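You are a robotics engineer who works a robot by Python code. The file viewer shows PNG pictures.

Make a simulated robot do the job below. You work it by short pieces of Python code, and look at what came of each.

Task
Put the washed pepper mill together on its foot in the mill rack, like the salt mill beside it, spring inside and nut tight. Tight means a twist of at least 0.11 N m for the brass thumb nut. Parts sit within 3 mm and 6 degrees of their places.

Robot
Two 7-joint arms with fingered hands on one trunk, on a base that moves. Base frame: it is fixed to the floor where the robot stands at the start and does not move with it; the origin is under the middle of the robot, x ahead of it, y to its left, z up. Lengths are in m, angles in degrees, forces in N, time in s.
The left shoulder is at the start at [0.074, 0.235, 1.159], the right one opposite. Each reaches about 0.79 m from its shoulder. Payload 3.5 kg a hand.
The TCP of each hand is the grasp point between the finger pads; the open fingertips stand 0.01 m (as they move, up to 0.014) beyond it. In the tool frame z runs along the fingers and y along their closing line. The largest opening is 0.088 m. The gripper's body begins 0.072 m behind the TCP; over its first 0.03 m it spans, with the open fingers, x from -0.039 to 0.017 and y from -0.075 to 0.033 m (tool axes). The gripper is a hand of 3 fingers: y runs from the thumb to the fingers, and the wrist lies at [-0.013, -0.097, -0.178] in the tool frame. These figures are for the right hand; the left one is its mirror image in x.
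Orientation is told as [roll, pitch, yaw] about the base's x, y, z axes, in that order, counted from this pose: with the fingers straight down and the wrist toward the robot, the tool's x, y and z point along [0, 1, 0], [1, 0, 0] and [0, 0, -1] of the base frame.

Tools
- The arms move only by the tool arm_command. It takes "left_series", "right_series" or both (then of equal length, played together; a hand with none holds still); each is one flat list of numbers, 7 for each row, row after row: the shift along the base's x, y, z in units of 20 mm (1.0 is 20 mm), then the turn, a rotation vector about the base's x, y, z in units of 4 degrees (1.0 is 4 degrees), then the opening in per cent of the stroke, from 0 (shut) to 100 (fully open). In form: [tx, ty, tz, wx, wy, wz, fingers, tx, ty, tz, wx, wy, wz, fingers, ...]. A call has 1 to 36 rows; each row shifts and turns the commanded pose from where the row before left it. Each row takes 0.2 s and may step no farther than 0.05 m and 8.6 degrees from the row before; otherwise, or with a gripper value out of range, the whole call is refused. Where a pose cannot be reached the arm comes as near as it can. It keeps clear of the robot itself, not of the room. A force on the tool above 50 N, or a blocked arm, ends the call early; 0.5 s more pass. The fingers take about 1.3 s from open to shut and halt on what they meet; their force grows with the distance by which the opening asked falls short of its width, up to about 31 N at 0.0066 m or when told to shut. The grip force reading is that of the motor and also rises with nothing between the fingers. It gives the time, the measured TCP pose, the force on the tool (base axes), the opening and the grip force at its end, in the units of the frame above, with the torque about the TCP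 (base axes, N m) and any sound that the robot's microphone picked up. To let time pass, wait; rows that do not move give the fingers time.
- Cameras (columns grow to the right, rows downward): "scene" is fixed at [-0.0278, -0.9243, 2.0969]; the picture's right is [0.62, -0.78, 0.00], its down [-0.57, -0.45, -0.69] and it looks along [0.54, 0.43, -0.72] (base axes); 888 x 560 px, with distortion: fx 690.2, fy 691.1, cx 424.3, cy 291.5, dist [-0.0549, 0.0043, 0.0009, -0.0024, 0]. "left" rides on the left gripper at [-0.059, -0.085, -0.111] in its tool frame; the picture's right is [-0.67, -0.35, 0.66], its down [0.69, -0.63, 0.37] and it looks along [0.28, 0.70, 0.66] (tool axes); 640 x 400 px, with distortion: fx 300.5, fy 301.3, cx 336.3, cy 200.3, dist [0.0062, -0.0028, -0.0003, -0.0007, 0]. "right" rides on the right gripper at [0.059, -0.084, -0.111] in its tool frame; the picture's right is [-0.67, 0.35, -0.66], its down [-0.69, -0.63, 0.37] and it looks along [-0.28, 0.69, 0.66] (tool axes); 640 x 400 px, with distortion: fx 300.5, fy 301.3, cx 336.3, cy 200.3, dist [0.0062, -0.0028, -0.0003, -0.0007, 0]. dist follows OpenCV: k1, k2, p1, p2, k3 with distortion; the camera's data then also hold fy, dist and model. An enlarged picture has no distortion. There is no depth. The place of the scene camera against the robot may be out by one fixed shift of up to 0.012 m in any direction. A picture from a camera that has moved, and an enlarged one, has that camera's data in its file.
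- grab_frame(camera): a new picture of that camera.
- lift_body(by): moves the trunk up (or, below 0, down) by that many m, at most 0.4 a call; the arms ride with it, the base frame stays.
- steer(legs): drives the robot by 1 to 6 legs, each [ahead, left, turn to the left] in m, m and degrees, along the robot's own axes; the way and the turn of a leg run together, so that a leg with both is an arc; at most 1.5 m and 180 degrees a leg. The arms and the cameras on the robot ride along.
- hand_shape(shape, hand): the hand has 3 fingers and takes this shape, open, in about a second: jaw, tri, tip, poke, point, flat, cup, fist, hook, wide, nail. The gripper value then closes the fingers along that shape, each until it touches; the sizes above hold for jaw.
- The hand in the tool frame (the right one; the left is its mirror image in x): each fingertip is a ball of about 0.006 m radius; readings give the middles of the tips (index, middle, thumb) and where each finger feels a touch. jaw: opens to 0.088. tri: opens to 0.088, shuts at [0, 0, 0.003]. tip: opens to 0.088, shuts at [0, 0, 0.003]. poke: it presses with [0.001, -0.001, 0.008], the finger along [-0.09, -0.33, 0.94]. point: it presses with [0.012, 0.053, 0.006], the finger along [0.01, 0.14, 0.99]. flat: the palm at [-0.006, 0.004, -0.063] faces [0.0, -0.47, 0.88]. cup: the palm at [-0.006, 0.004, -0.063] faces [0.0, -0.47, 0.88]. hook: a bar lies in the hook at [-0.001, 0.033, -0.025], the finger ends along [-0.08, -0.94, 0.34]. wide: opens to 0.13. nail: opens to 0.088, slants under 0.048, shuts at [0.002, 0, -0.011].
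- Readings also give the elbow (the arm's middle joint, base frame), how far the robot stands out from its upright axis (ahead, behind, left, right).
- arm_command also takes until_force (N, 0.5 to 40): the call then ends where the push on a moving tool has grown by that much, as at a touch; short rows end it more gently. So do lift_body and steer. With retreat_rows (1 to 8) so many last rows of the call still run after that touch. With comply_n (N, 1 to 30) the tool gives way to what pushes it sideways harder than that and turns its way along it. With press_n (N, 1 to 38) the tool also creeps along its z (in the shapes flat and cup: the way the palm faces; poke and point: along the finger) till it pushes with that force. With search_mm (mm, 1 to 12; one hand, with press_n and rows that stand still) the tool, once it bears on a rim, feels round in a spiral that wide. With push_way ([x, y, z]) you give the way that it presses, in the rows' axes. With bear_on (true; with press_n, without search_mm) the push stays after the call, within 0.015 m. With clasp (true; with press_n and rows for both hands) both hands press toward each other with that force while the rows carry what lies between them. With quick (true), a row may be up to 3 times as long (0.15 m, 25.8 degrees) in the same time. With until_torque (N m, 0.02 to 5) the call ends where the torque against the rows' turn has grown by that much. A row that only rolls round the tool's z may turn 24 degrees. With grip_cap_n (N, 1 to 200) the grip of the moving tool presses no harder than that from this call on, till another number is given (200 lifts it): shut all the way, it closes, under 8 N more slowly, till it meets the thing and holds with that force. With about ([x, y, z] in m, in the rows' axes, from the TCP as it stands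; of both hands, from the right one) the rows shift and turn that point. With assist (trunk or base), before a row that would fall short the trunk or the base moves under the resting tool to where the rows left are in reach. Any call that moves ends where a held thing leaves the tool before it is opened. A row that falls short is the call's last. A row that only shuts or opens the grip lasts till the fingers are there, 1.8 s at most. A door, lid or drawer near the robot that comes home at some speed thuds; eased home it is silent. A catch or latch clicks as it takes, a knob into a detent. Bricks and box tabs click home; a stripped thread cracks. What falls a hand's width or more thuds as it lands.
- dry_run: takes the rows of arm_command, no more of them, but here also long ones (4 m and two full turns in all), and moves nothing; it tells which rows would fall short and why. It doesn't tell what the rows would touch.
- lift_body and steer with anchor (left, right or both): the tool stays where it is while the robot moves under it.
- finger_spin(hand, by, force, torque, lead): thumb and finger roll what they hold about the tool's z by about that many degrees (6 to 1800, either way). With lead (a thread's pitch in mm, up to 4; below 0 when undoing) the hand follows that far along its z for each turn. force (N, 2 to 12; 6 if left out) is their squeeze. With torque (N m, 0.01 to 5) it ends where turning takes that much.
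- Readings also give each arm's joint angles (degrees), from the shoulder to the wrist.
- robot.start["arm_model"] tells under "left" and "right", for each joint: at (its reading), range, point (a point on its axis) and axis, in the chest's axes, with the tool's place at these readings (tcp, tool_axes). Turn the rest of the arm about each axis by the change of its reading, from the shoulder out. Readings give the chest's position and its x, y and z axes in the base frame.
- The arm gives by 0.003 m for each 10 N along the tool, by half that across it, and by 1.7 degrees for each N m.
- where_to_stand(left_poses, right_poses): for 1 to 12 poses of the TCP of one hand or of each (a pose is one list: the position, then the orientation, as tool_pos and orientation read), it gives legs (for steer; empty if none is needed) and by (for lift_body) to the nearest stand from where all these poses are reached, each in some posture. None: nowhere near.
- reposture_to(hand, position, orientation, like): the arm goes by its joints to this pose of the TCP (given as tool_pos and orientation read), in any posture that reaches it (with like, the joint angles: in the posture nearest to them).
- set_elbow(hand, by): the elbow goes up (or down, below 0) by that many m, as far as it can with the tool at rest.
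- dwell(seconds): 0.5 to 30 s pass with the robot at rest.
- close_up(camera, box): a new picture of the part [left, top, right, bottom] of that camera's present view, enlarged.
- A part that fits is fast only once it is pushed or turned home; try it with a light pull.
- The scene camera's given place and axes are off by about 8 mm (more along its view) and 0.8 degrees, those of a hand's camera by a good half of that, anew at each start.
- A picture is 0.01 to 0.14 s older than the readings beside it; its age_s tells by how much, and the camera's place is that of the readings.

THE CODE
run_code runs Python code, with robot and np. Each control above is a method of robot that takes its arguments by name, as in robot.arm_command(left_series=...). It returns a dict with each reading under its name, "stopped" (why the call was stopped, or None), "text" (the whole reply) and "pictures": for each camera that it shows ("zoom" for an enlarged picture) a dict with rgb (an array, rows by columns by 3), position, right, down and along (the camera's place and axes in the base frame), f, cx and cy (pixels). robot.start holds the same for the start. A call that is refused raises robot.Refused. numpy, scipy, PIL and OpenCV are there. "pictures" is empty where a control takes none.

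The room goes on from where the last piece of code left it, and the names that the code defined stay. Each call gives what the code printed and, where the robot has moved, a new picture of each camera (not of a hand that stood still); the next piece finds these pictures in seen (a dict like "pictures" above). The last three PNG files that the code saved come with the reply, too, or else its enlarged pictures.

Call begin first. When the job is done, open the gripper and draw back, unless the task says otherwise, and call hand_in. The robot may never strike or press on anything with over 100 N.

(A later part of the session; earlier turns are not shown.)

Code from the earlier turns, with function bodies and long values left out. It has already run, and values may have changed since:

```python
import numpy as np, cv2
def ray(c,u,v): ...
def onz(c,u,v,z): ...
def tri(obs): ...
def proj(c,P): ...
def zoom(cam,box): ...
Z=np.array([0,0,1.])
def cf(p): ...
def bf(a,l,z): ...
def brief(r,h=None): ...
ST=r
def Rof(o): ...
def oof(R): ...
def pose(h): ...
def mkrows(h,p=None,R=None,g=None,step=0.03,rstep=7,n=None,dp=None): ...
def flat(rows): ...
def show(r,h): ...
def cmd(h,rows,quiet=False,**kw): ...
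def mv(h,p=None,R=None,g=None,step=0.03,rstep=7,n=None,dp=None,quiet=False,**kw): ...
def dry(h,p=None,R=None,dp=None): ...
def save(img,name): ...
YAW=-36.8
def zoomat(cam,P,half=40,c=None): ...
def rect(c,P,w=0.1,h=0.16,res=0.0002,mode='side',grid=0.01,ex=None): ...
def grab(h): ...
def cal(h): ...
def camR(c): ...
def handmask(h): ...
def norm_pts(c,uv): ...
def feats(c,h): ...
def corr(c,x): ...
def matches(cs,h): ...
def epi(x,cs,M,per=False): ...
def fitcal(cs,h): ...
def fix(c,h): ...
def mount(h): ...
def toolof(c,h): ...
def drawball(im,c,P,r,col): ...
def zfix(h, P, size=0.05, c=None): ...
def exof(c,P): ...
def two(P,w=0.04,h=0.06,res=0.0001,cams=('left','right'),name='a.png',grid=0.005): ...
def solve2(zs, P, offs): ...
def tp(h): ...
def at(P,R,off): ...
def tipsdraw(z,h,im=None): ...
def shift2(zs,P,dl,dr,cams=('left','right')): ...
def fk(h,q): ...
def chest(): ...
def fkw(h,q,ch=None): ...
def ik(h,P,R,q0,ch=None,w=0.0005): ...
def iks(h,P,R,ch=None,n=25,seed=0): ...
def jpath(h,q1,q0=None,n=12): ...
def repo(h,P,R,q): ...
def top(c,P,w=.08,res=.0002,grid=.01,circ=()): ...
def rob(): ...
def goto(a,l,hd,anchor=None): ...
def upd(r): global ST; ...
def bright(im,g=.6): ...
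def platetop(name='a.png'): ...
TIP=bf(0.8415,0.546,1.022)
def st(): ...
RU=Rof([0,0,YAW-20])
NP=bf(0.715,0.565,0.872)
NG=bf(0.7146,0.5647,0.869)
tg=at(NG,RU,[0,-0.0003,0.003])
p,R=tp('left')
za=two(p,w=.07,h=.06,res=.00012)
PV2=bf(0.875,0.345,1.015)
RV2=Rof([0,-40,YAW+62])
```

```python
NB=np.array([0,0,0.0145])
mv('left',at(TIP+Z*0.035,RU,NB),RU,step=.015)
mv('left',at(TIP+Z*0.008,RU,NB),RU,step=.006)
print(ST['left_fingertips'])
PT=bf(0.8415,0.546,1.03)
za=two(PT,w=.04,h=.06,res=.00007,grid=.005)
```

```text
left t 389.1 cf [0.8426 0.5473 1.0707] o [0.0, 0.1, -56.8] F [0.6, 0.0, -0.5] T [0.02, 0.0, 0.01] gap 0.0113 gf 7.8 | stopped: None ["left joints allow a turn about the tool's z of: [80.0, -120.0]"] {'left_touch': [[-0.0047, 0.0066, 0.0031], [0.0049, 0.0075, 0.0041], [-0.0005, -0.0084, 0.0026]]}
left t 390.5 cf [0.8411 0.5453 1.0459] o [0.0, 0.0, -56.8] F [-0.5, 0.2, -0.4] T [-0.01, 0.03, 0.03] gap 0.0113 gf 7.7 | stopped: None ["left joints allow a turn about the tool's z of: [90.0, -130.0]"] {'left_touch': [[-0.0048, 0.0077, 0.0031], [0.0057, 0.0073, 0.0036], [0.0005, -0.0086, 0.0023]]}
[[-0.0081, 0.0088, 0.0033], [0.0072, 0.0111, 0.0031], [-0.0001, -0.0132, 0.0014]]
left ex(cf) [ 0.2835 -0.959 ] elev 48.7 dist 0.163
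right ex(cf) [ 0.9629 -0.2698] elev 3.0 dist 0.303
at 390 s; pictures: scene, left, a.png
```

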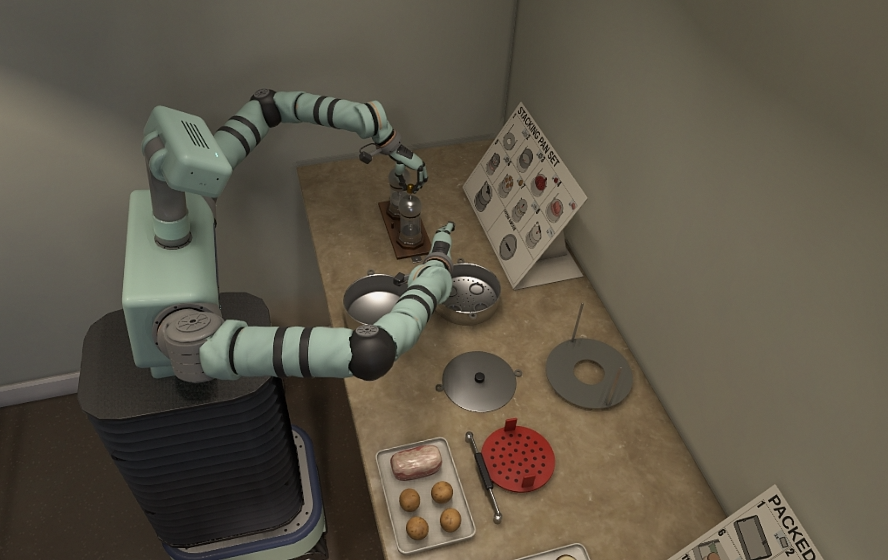

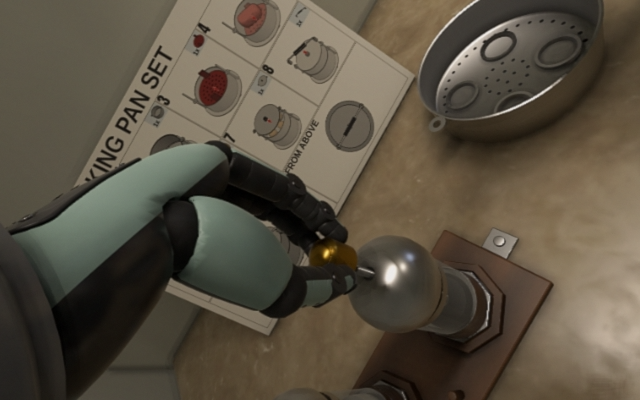

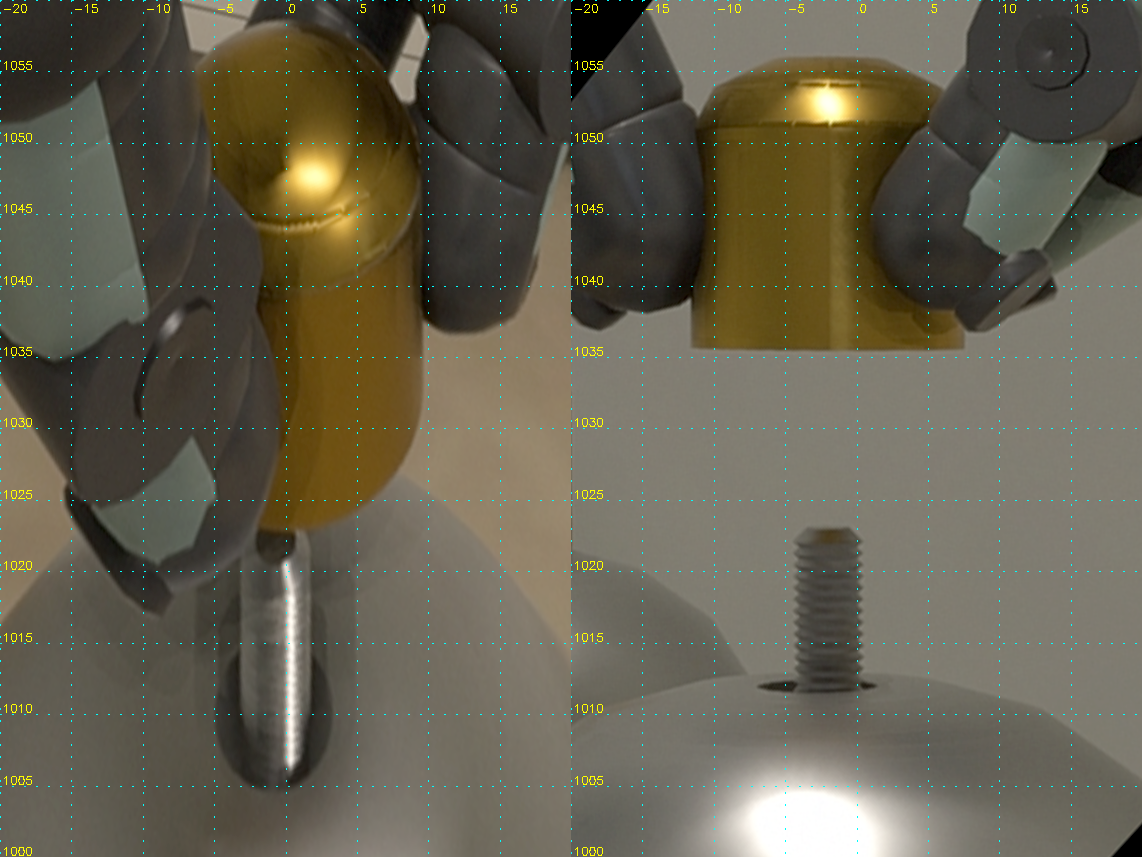

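```python
d=shift2(za,PT,-0.9,0.0)
mv('left',dp=d-Z*0.0105,step=.003)
PT=bf(0.8415,0.546,1.025)
za=two(PT,w=.04,h=.05,res=.00007,grid=.005,name='a.png')
```

```text
shift cf mm [0.2867 1.0233 0.    ]
left t 391.5 cf [0.8421 0.5477 1.034 ] o [0.0, 0.0, -56.8] F [0.3, -0.1, 0.2] T [0.0, -0.02, -0.04] gap 0.0113 gf 7.5 | stopped: None ["left joints allow a turn about the tool's z of: [90.0, -130.0]"] {'left_touch': [[-0.0045, 0.0065, 0.0031], [0.0046, 0.0085, 0.0031], [-0.0001, -0.0088, 0.0015]]}
left ex(cf) [ 0.2707 -0.9627] elev 47.6 dist 0.159
right ex(cf) [ 0.9629 -0.2698] elev 3.9 dist 0.303
at 392 s; pictures: scene, left, a.png
```

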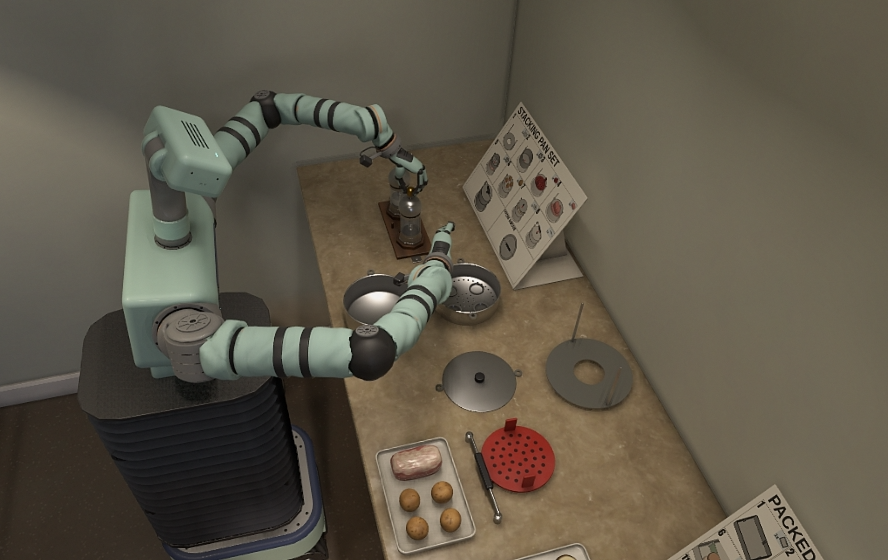

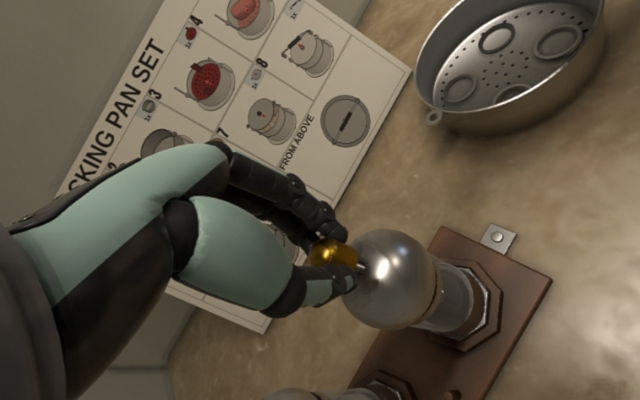

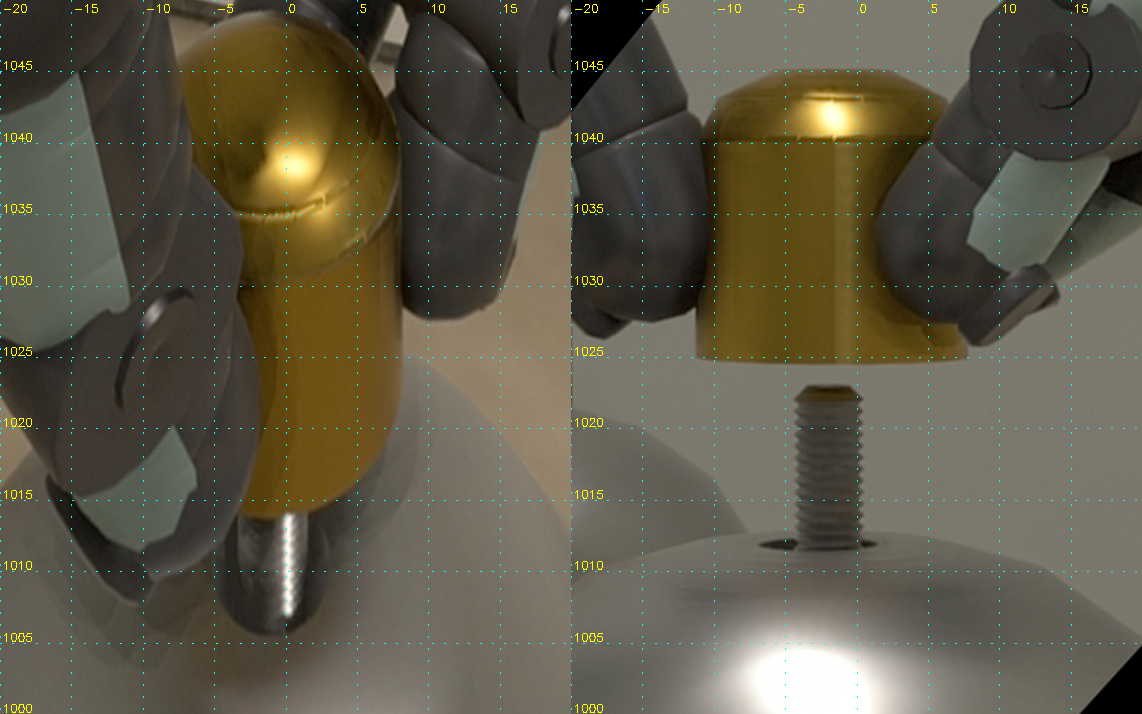

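```python
d=shift2(za,PT,0.3,-0.2)
mv('left',dp=d,n=1)
mv('left',dp=-Z*0.012,step=.0005,until_force=2)
PT=bf(0.8415,0.546,1.022)
za=two(PT,w=.04,h=.05,res=.00007,grid=.005,name='a.png')
```

```text
shift cf mm [-0.3203 -0.4017  0.    ]
left t 391.9 cf [0.8403 0.5455 1.036 ] o [0.0, 0.0, -56.8] F [0.0, -0.6, 0.0] T [-0.04, 0.05, 0.0] gap 0.0113 gf 8.2 | stopped: None ["left joints allow a turn about the tool's z of: [90.0, -130.0]"] {'left_touch': [[-0.005, 0.0069, 0.003], [0.0045, 0.0079, 0.0025], [0.0002, -0.009, 0.0016]]}
left t 396.9 cf [0.8414 0.5458 1.0259] o [0.0, 0.0, -56.8] F [0.4, 0.1, 0.2] T [0.01, -0.02, -0.04] gap 0.01 gf 7.6 | stopped: stopped in row 23 (left hand): the force on the tool changed by as much as was asked; the commanded pose now lies on the row's line, as far along as the tool got ["left joints allow a turn about the tool's z of: [90.0, -130.0]", "stopped in row 23 (left hand): the force on the tool changed by as much as was asked; the commanded pose now lies on the row's line, as far along as the tool got"] {'left_touch': [[-0.0043, 0.007, 0.0034], [0.0052, 0.0087, 0.0064], [0.0001, -0.0087, 0.0014]]}
left ex(cf) [ 0.2777 -0.9607] elev 45.7 dist 0.157
right ex(cf) [ 0.963  -0.2695] elev 4.4 dist 0.303
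at 397 s; pictures: scene, left, a.png
```

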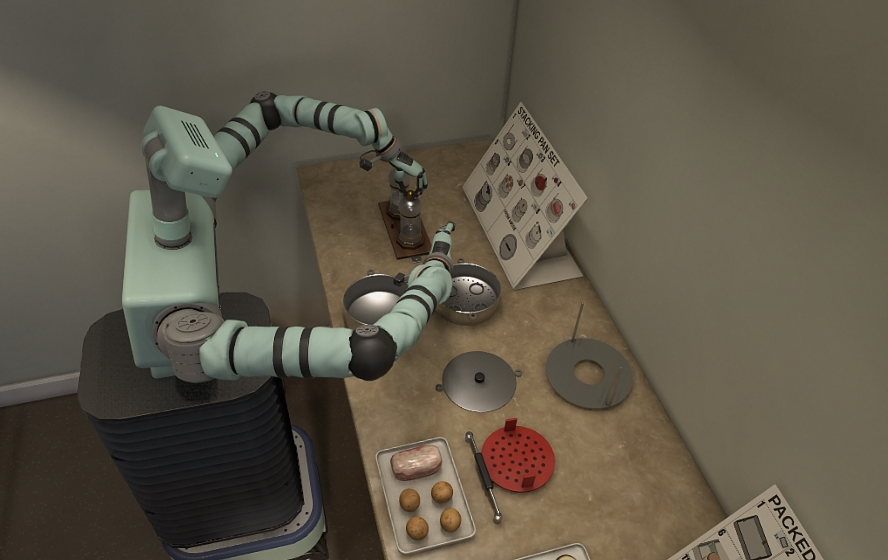

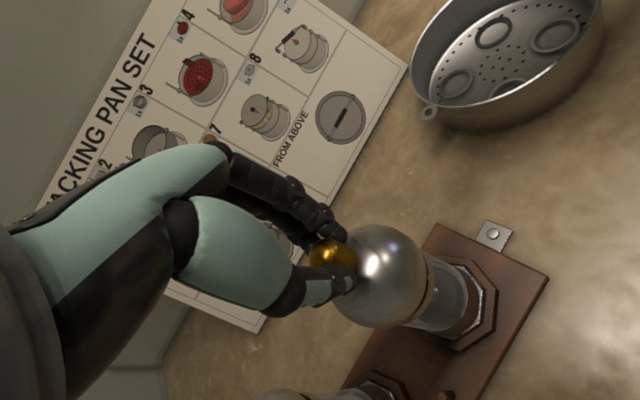

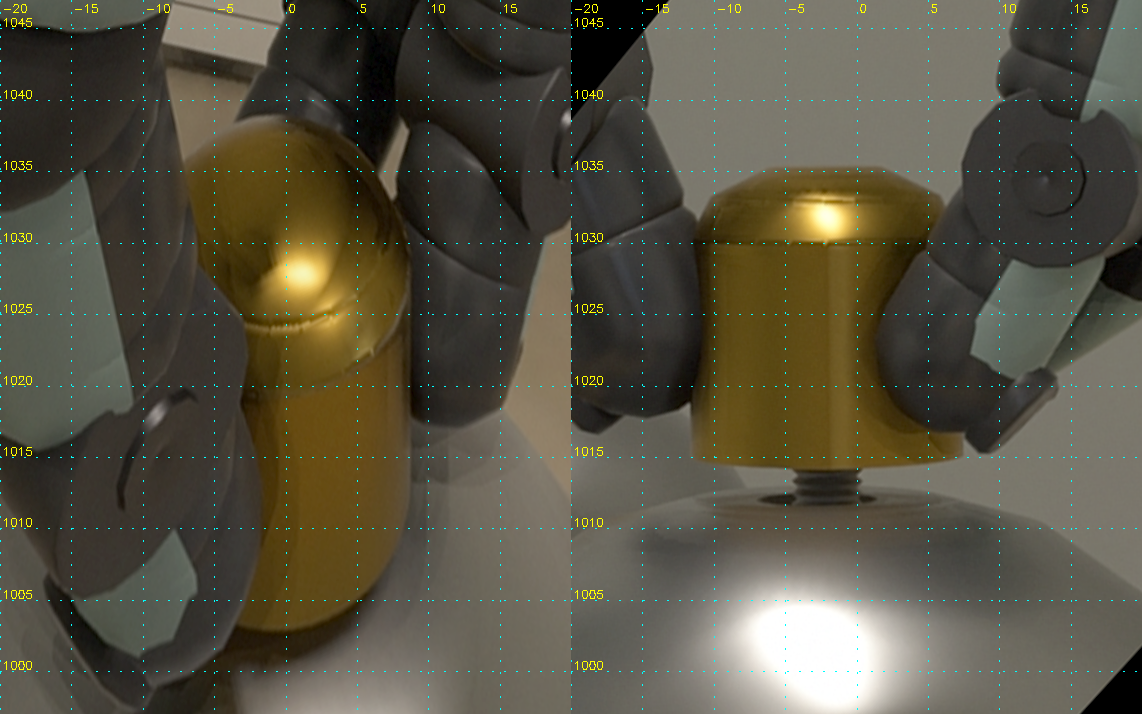

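```python
def turn(deg,per=6,dz=0,g=0,**kw):
    n=int(np.ceil(abs(deg)/per))
    return cmd('left',[[0,0,dz/n/0.02,0,0,-deg/n/4,g]]*n,**kw)
mv('left',dp=-Z*0.0004,n=1)
turn(40,per=5,dz=-0.0002,until_torque=0.12);st()
turn(35,per=5,dz=-0.0001,until_torque=0.12);st()
def side(name='a.png',w=.04,h=.04):
    z=zfix('right',PT,.045);im=rect(z,PT,w,h,.00005,grid=.002);save(im,name);return im
side()
```

```text
left t 397.3 cf [0.8414 0.5458 1.0258] o [0.0, 0.0, -56.8] F [0.9, -0.6, 2.2] T [-0.01, 0.01, -0.01] gap 0.01 gf 8.1 | stopped: None ["left joints allow a turn about the tool's z of: [90.0, -130.0]"] {'left_touch': [[-0.0045, 0.0072, 0.0036], [0.0051, 0.0091, 0.0061], [0.0002, -0.0081, 0.0026]]}
left t 399.3 cf [0.8408 0.5467 1.0247] o [-0.2, -0.2, -96.9] F [1.9, 0.5, 1.0] T [-0.03, -0.01, -0.01] gap 0.0099 gf 8.0 | stopped: None ["left joints allow a turn about the tool's z of: [50.0, -170.0]"] {'left_touch': [[-0.0038, 0.0069, 0.0039], [0.0045, 0.0079, 0.0031], [0.0008, -0.0097, 0.0021]]}
   q [72.5, 69.1, -46.7, 84.2, 129.8, -82.9, -7.8] elbow [0.5411 0.7535 1.146 ]
left t 401.1 cf [0.8409 0.5469 1.0247] o [-0.3, -0.5, -132.0] F [1.4, 1.2, 0.1] T [-0.02, 0.01, 0.02] gap 0.0099 gf 7.9 | stopped: None ["left joints allow a turn about the tool's z of: [20.0, -200.0]"] {'left_touch': [[-0.004, 0.0071, 0.0038], [0.005, 0.0075, 0.0025], [-0.0004, -0.0091, 0.0028]]}
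   q [78.6, 57.7, -46.5, 62.3, 152.5, -114.1, -33.4] elbow [0.5845 0.7045 1.1426]
at 401 s; pictures: scene, left, a.png
```

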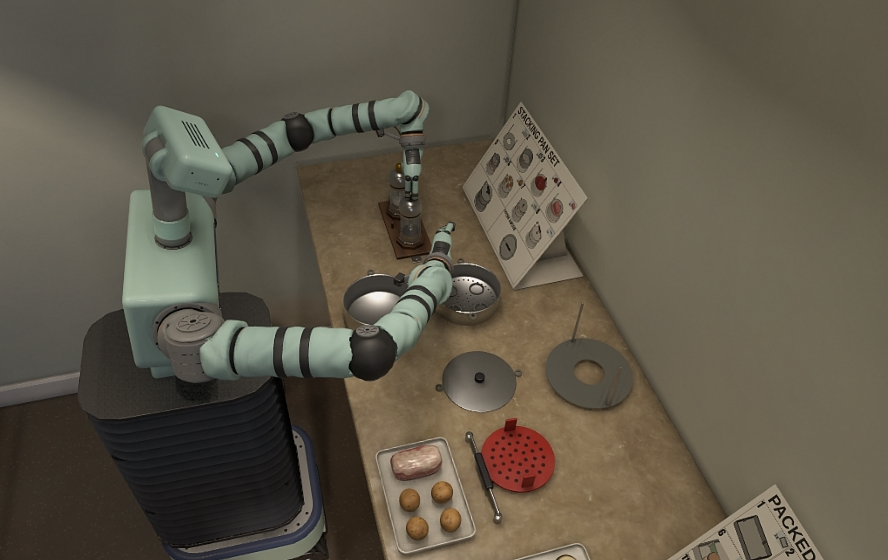

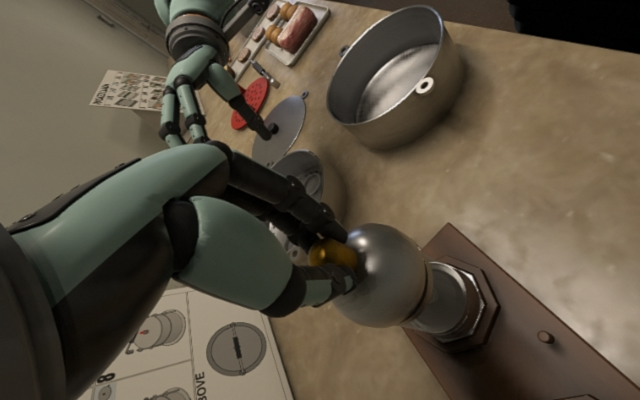

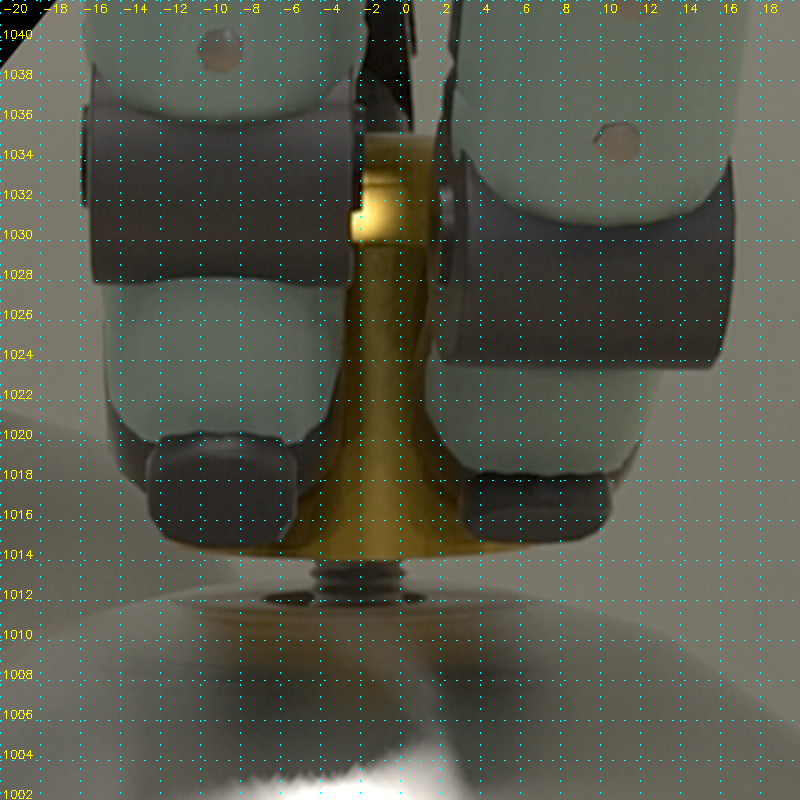

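```python
cmd('left',[[0,0,0,0,0,0,38]]*2)
mv('left',dp=Z*0.035,step=.008)
mv('left',bf(0.8413,0.546,1.06),RU,rstep=7)
i0=side()
upd(robot.hand_shape(shape='tip',hand='left'))
cmd('left',[[0,0,0,0,0,0,34]]*2);print(ST['left_fingertips'])
mv('left',bf(0.8413,0.546,1.0275),RU,step=.005,until_force=2.5)
p,R=tp('left');print(cf(p))
za=two(PT,w=.06,h=.05,res=.0001,grid=.005,name='b.png')
```

```text
left t 402.6 cf [0.8407 0.5454 1.0239] o [-0.3, -0.4, -131.9] F [0.0, -0.5, -0.1] T [-0.02, -0.01, 0.02] gap 0.0317 gf 0.0 | stopped: None ["left joints allow a turn about the tool's z of: [20.0, -200.0]"] {'left_mean force': [0.02, 0.28, 0.16]}
left t 404.1 cf [0.8427 0.5463 1.061 ] o [-0.3, -0.4, -131.9] F [-0.1, 0.0, 0.5] T [-0.01, 0.02, -0.01] gap 0.0317 gf 0.0 | stopped: None ["left joints allow a turn about the tool's z of: [10.0, -200.0]"] {}
left t 406.7 cf [0.8396 0.5469 1.0599] o [0.2, 0.4, -56.5] F [0.3, -0.3, -0.7] T [0.01, -0.02, -0.02] gap 0.0317 gf 0.0 | stopped: None ["left joints allow a turn about the tool's z of: [90.0, -120.0]"] {}
left t 409.6 cf [0.8396 0.5472 1.0596] o [0.3, 0.5, -56.7] F [-0.7, -0.3, -0.6] T [0.02, -0.02, 0.01] gap 0.0321 gf 0.1 | stopped: None ["left joints allow a turn about the tool's z of: [90.0, -120.0]"] {'left_mean force': [0.07, 0.3, -0.12]}
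[[0.0, 0.0209, 0.0022], [0.0078, -0.0029, -0.0402], [-0.0003, -0.0226, 0.0015]]
left t 411.4 cf [0.8402 0.5451 1.0266] o [-0.2, 0.1, -56.7] F [0.4, 0.0, -0.5] T [0.0, 0.02, 0.0] gap 0.0324 gf 0.1 | stopped: None ["left joints allow a turn about the tool's z of: [90.0, -130.0]"] {}
[0.8428 0.5468 1.0276]
left ex(cf) [ 0.2664 -0.9639] elev 46.9 dist 0.156
right ex(cf) [ 0.9631 -0.269 ] elev 4.4 dist 0.303
at 411 s; pictures: scene, left, a.png, b.png
```

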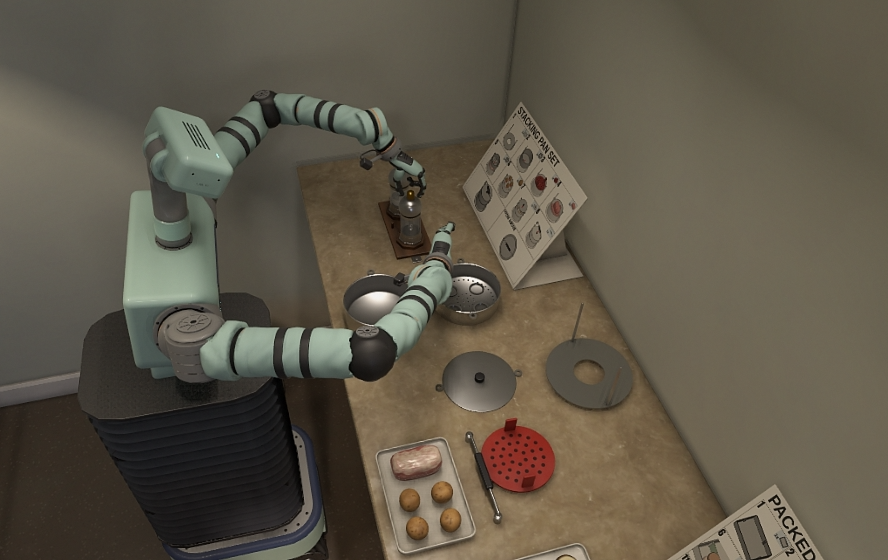

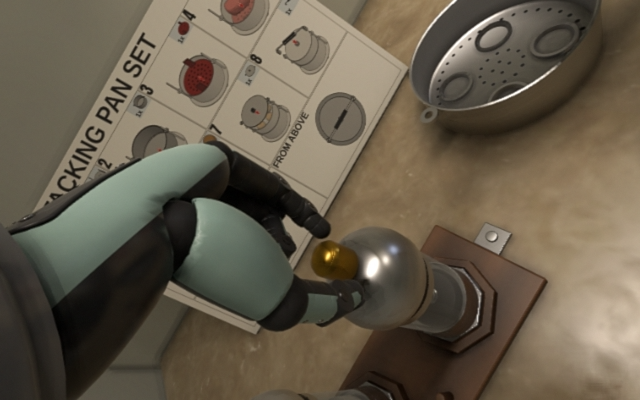

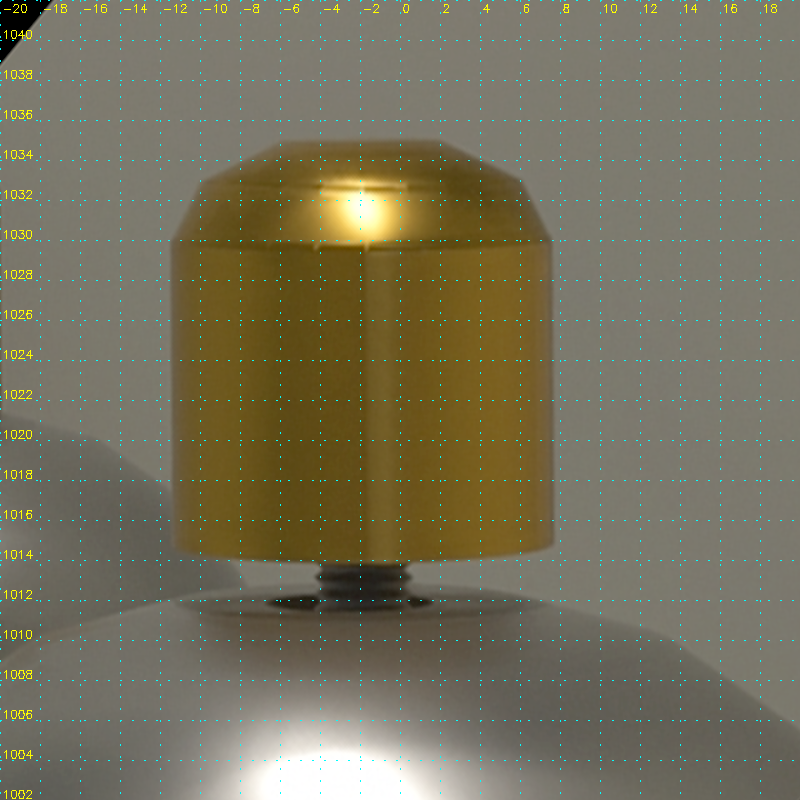

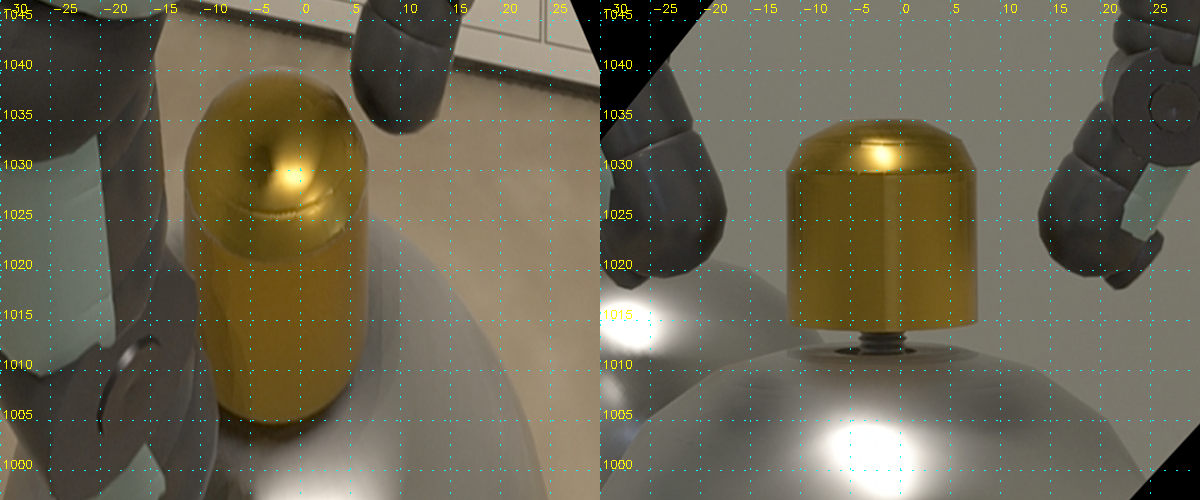

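```python
d=shift2(za,PT,-1.4,0.0)
mv('left',dp=d-Z*0.0015,n=2)
r=upd(robot.finger_spin(hand='left',by=360,force=6,torque=0.06,lead=0.8));print(r['text'])
side()
```

```text
shift cf mm [0.4397 1.574  0.    ]
left t 412.0 cf [0.8408 0.5465 1.0257] o [-0.2, 0.1, -56.7] F [0.5, 0.5, 0.9] T [0.02, 0.0, -0.02] gap 0.0324 gf 0.1 | stopped: None ["left joints allow a turn about the tool's z of: [90.0, -130.0]"] {}
time_s: 436.9
left_tool_pos: [1.0008, -0.0657, 1.0253]
left_orientation: [-0.2, 0.1, -56.7]
left_ft_force: [-0.2, -0.8, 0.9]
left_mean force: [0.13, -0.04, 0.02]
left_wrist_torque: [-0.02, 0.02, 0.02]
left_finger_gap: 0.0246
left_grasp_force: 0.0
left_shape: tip
left_fingertips: [[-0.0011, 0.0178, 0.0036], [0.0072, -0.0035, -0.0424], [-0.0003, -0.0177, 0.0024]]
left_joint angles: [78.6, 76.5, -58.1, 101.3, 100.1, -71.8, 46.6]
left_elbow: [0.8762, 0.2968, 1.1788]
right_tool_pos: [0.9066, -0.2484, 1.0179]
right_orientation: [-0.2, -39.9, 25.1]
right_ft_force: [-0.1, 0.5, -0.4]
right_mean force: [-0.03, 0.01, -0.03]
right_wrist_torque: [0.0, 0.02, 0.0]
right_finger_gap: 0.0877
right_grasp_force: 0.1
right_shape: jaw
right_fingertips: [[0.0048, 0.0492, 0.0019], [-0.0091, 0.0498, 0.004], [0.0002, -0.0498, 0.0013]]
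right_joint angles: [97.7, 45.4, -94.2, 86.6, -101.6, -7.6, -156.9]
right_elbow: [0.4775, -0.414, 1.1827]
trunk travel left (down, up): [-0.221, 0.233]
robot x, y, heading: [0.3899, 0.0724, -36.8]
stands out: [0.643, 0.253, 0.544, 0.408]
chest position: [0.4023, 0.0588, 1.1423]
chest axes: [[0.7922, -0.5916, -0.15], [0.5982, 0.8013, -0.0008], [0.1207, -0.0891, 0.9887]]
fingers rolled: 357.0
strokes: 11
at 437 s; pictures: scene, left, a.png
```

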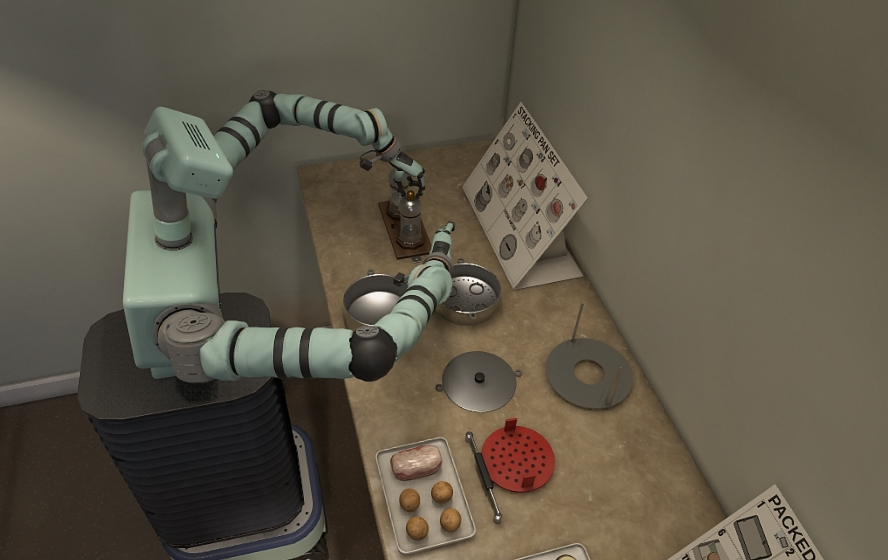

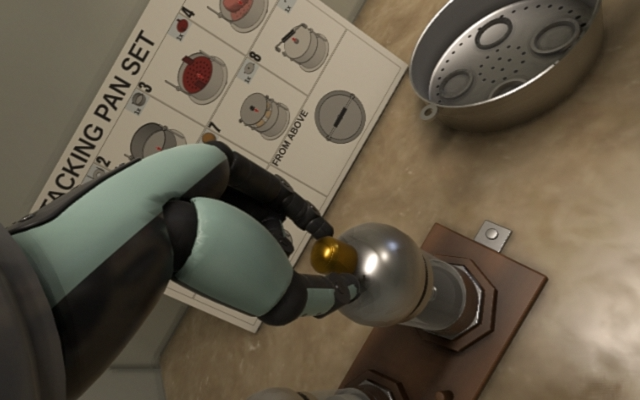

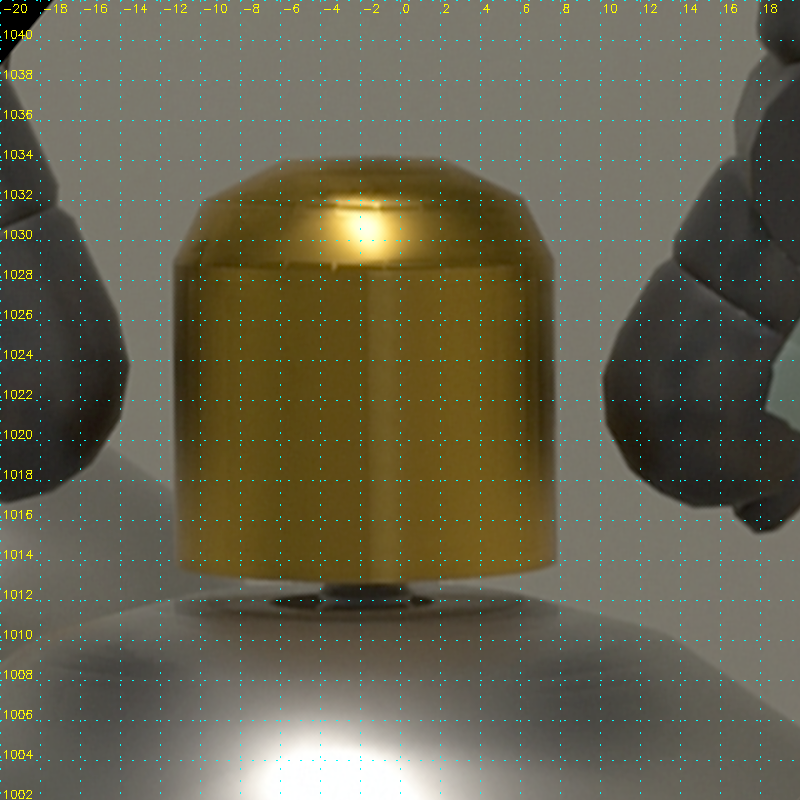

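```python
def spin(**kw):
    r=upd(robot.finger_spin(hand='left',**kw));show(r,'left');print(ST['left_fingertips']);return r
r=spin(by=900,force=6,torque=0.06,lead=0.85)
side()
```

```text
left t 500.4 cf [0.8405 0.5469 1.0235] o [-0.6, -0.1, -56.3] F [0.6, 0.4, -0.3] T [-0.01, 0.0, 0.01] gap 0.0348 gf 0.1 | stopped: the twist at the wrist rose to the torque asked for ['fingers rolled: 890.0', 'strokes: 24', 'stopped: the twist at the wrist rose to the torque asked for'] {}
[[-0.0005, 0.0235, 0.0025], [0.008, -0.0033, -0.04], [0.0006, -0.0244, 0.002]]
at 500 s; pictures: scene, left, a.png
```

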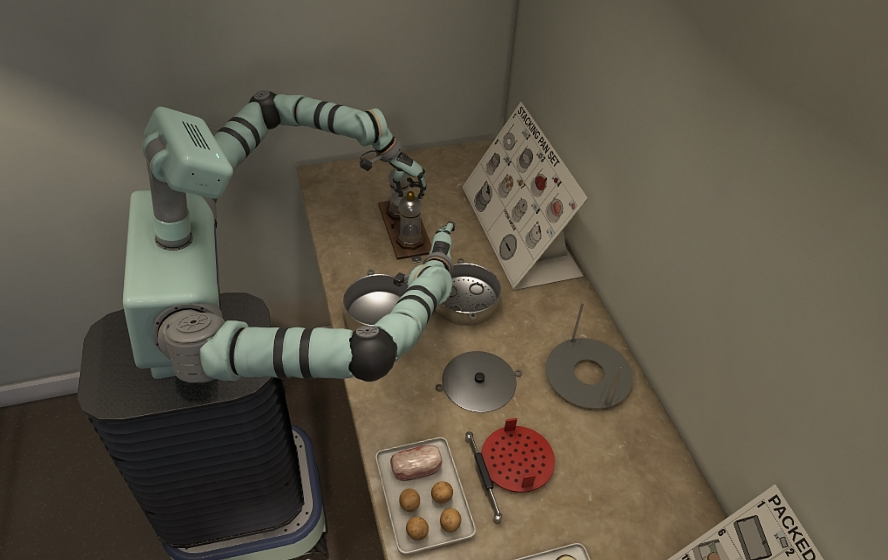

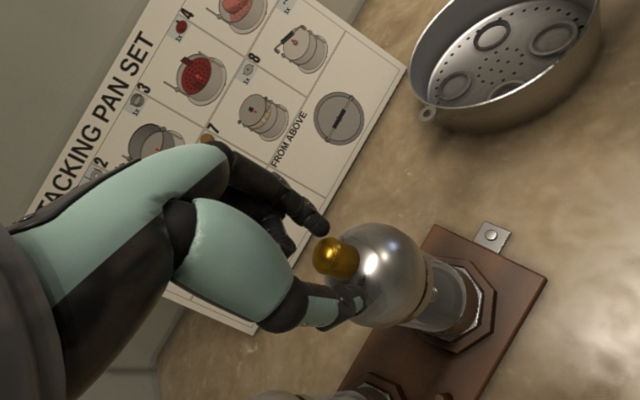

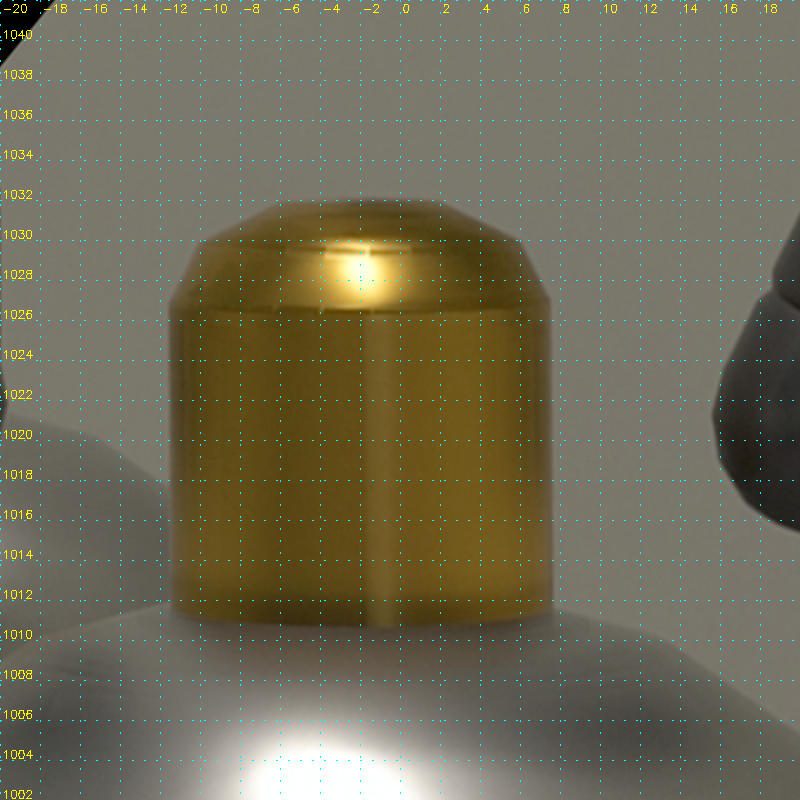

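```python
P0=pose('left')[0].copy()
mv('left',dp=Z*0.035,step=.008)
upd(robot.hand_shape(shape='tri',hand='left'))
cmd('left',[[0,0,0,0,0,0,36]]*2,quiet=True)
RT=Rof([0,0,YAW-15])
mv('left',bf(0.8412,0.5463,1.04),RT,step=.008,quiet=True)
mv('left',bf(0.8412,0.5463,1.0245),RT,step=.003,until_force=2.5)
def torq(n=10):
    T=[];F=[]
    for i in range(n):
        r=upd(robot.dwell(seconds=0.5));T.append(r['left_wrist_torque']);F.append(r['left_mean force'])
        ex=[l for l in r['text'].split('\n') if 'sound' in l or 'crack' in l]
        if ex: print(ex)
    T=np.array(T);print('Tz %.3f +- %.3f'%(T[:,2].mean(),T[:,2].std()/np.sqrt(n)),'Txy',T[:,:2].mean(0),'F',np.mean(F,0),'yaw',ST['left_orientation'][2],'gf',ST['left_grasp_force'],ST['left_fingertips']);return T[:,2].mean()
T0=torq(20)
za=two(PT,w=.06,h=.05,res=.0001,grid=.005,name='b.png');print(cf(tp('left')[0]))
```

```text
left t 501.8 cf [0.8411 0.5473 1.0567] o [-0.6, -0.2, -56.3] F [-0.6, -0.5, 0.3] T [0.02, 0.02, 0.0] gap 0.0298 gf 0.0 | stopped: None ["left joints allow a turn about the tool's z of: [90.0, -120.0]"] {}
left t 507.1 cf [0.8427 0.547  1.0253] o [-0.2, 0.1, -51.7] F [-0.7, -0.6, -0.1] T [-0.04, 0.05, 0.01] gap 0.0322 gf 0.0 | stopped: None ["left joints allow a turn about the tool's z of: [100.0, -120.0]"] {}
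Tz 0.001 +- 0.004 Txy [ 0.001  -0.0005] F [-0.0575  0.0255 -0.009 ] yaw -51.7 gf 0.2 [[-0.0076, 0.0222, 0.0031], [0.0068, 0.0222, 0.003], [0.0001, -0.0225, 0.0022]]
left ex(cf) [ 0.3413 -0.9399] elev 46.1 dist 0.153
right ex(cf) [ 0.9631 -0.2692] elev 4.5 dist 0.303
[0.8427 0.5479 1.0243]
at 517 s; pictures: scene, left, b.png
```

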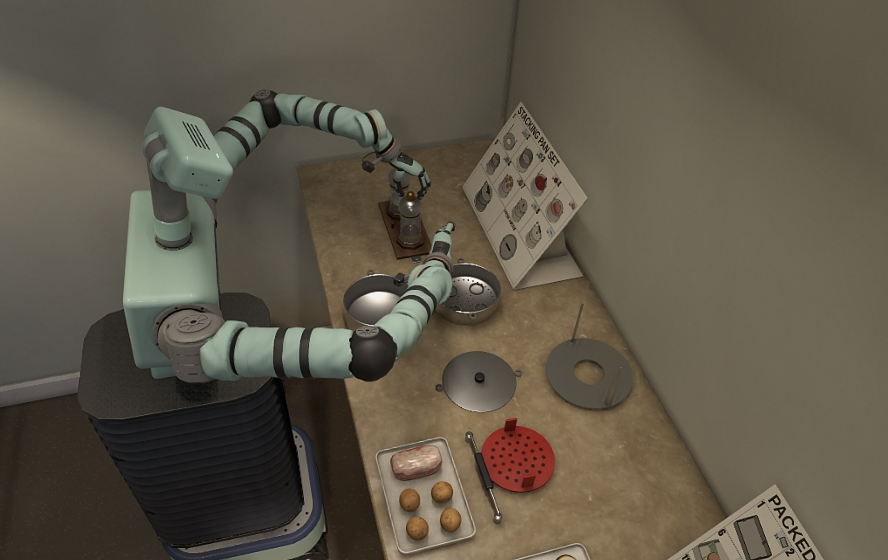

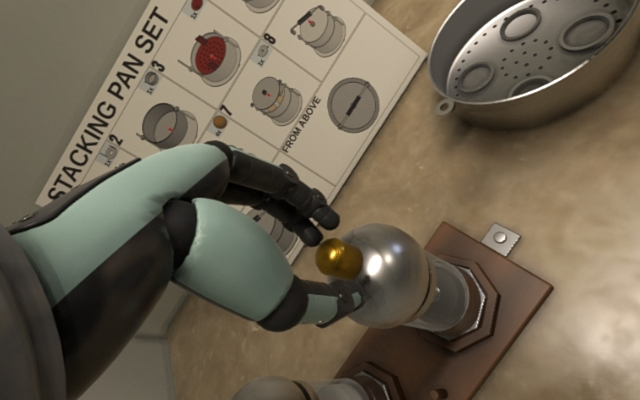

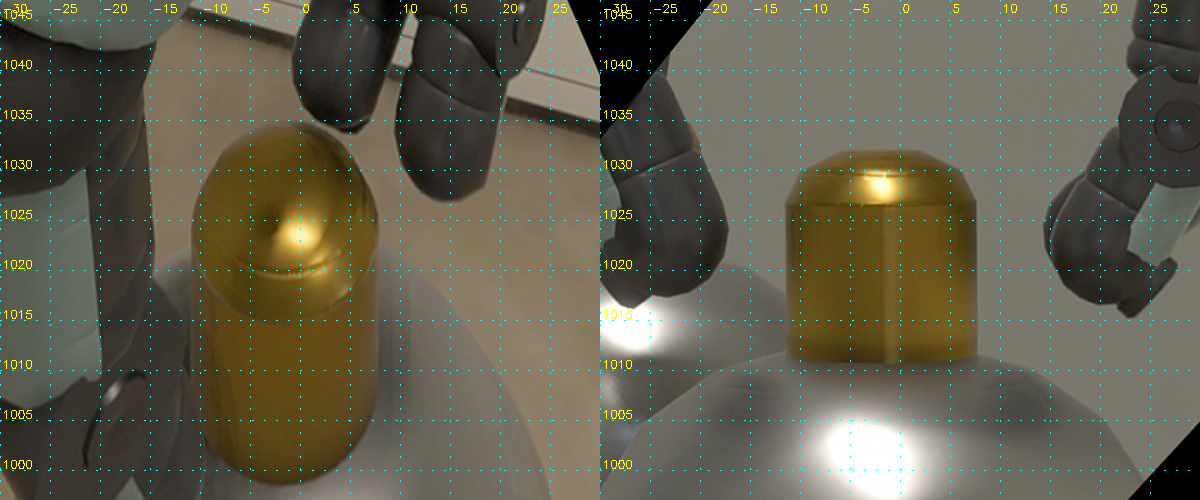

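```python
mv('left',dp=-Z*0.0025,n=2)
cmd('left',[[0,0,0,0,0,0,0]]*4,grip_cap_n=7)
cmd('left',[[0,0,0,0,0,0,0]]*4,grip_cap_n=18)
t=torq(10)
LOG=[]
for i in range(8):
    r=turn(4,per=2,until_torque=0.15,quiet=True)
    if r['stopped']: print(r['stopped'])
    t=torq(8);LOG.append((ST['left_orientation'][2],t))
    if abs(t)>0.10 or r['stopped']:break
side()
```

```text
left t 517.9 cf [0.8423 0.5472 1.0222] o [-0.3, 0.1, -51.7] F [-0.1, 0.3, -0.2] T [-0.01, -0.02, -0.01] gap 0.0322 gf 0.0 | stopped: None ["left joints allow a turn about the tool's z of: [100.0, -120.0]"] {}
left t 519.5 cf [0.8427 0.5471 1.0225] o [-0.3, 0.1, -51.7] F [0.7, -0.6, 0.7] T [-0.01, 0.01, -0.02] gap 0.0117 gf 4.6 | stopped: None ["left joints allow a turn about the tool's z of: [100.0, -120.0]"] {'left_mean force': [0.38, 0.08, 0.07], 'left_touch': [[-0.0068, 0.0053, 0.004], [0.0043, 0.0052, 0.0031], [-0.0024, -0.0113, 0.0017]]}
left t 520.4 cf [0.8426 0.5472 1.0223] o [-0.3, 0.1, -51.6] F [-0.1, -0.7, 0.6] T [0.02, 0.02, 0.01] gap 0.0105 gf 13.0 | stopped: None ["left joints allow a turn about the tool's z of: [100.0, -120.0]"] {'left_mean force': [0.87, -0.72, 0.05], 'left_touch': [[-0.0073, 0.0059, 0.0035], [0.0061, 0.0049, 0.003], [-0.0005, -0.0099, 0.0019]]}
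Tz -0.015 +- 0.007 Txy [-0.017 -0.015] F [ 0.654 -0.464 -0.065] yaw -51.7 gf 13.2 [[-0.0078, 0.0108, 0.004], [0.0076, 0.0095, 0.0028], [-0.0002, -0.0137, 0.002]]
Tz 0.022 +- 0.006 Txy [-0.0288 -0.01  ] F [0.8075 0.07   0.3937] yaw -55.7 gf 12.5 [[-0.0078, 0.0108, 0.004], [0.0065, 0.0094, 0.0032], [-0.0002, -0.0137, 0.002]]
Tz 0.031 +- 0.008 Txy [-0.015 -0.055] F [0.3237 0.5525 1.0312] yaw -59.7 gf 18.4 [[-0.0082, 0.0105, 0.0047], [0.0066, 0.0092, 0.0029], [0.0001, -0.0133, 0.0025]]
Tz 0.055 +- 0.007 Txy [-0.04   -0.0363] F [ 0.6138 -0.4087  1.8488] yaw -63.7 gf 17.8 [[-0.0079, 0.0103, 0.0039], [0.0073, 0.008, 0.0028], [0.0001, -0.0133, 0.002]]
Tz 0.089 +- 0.008 Txy [-0.05   -0.0688] F [ 0.175 -0.36   1.89 ] yaw -67.5 gf 18.4 [[-0.0079, 0.0103, 0.0039], [0.0073, 0.008, 0.0028], [-0.0001, -0.013, 0.0024]]
Tz 0.090 +- 0.009 Txy [-0.0412 -0.0512] F [-0.4562 -0.2662 -0.0813] yaw -71.6 gf 17.6 [[-0.002, 0.0104, 0.0043], [0.0073, 0.008, 0.0028], [0.0001, -0.0139, 0.0022]]
Tz 0.100 +- 0.006 Txy [-0.0488 -0.0325] F [-0.425  -1.7975  0.3912] yaw -75.5 gf 18.0 [[-0.0074, 0.0099, 0.0043], [0.0089, 0.0081, 0.0035], [0.0039, -0.0137, 0.0017]]
Tz 0.009 +- 0.011 Txy [-0.0487 -0.0075] F [ 0.0813 -0.01   -0.035 ] yaw -79.6 gf 18.2 [[-0.0089, 0.0083, 0.0038], [0.0076, 0.0074, 0.0034], [-0.0012, -0.0126, 0.002]]
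Tz 0.049 +- 0.015 Txy [-0.0325 -0.0187] F [ 0.5763 -0.7088  0.135 ] yaw -83.5 gf 17.3 [[-0.0088, 0.0101, 0.0044], [0.0081, 0.0073, 0.0025], [0.0008, -0.0139, 0.0013]]
at 564 s; pictures: scene, left, a.png
```

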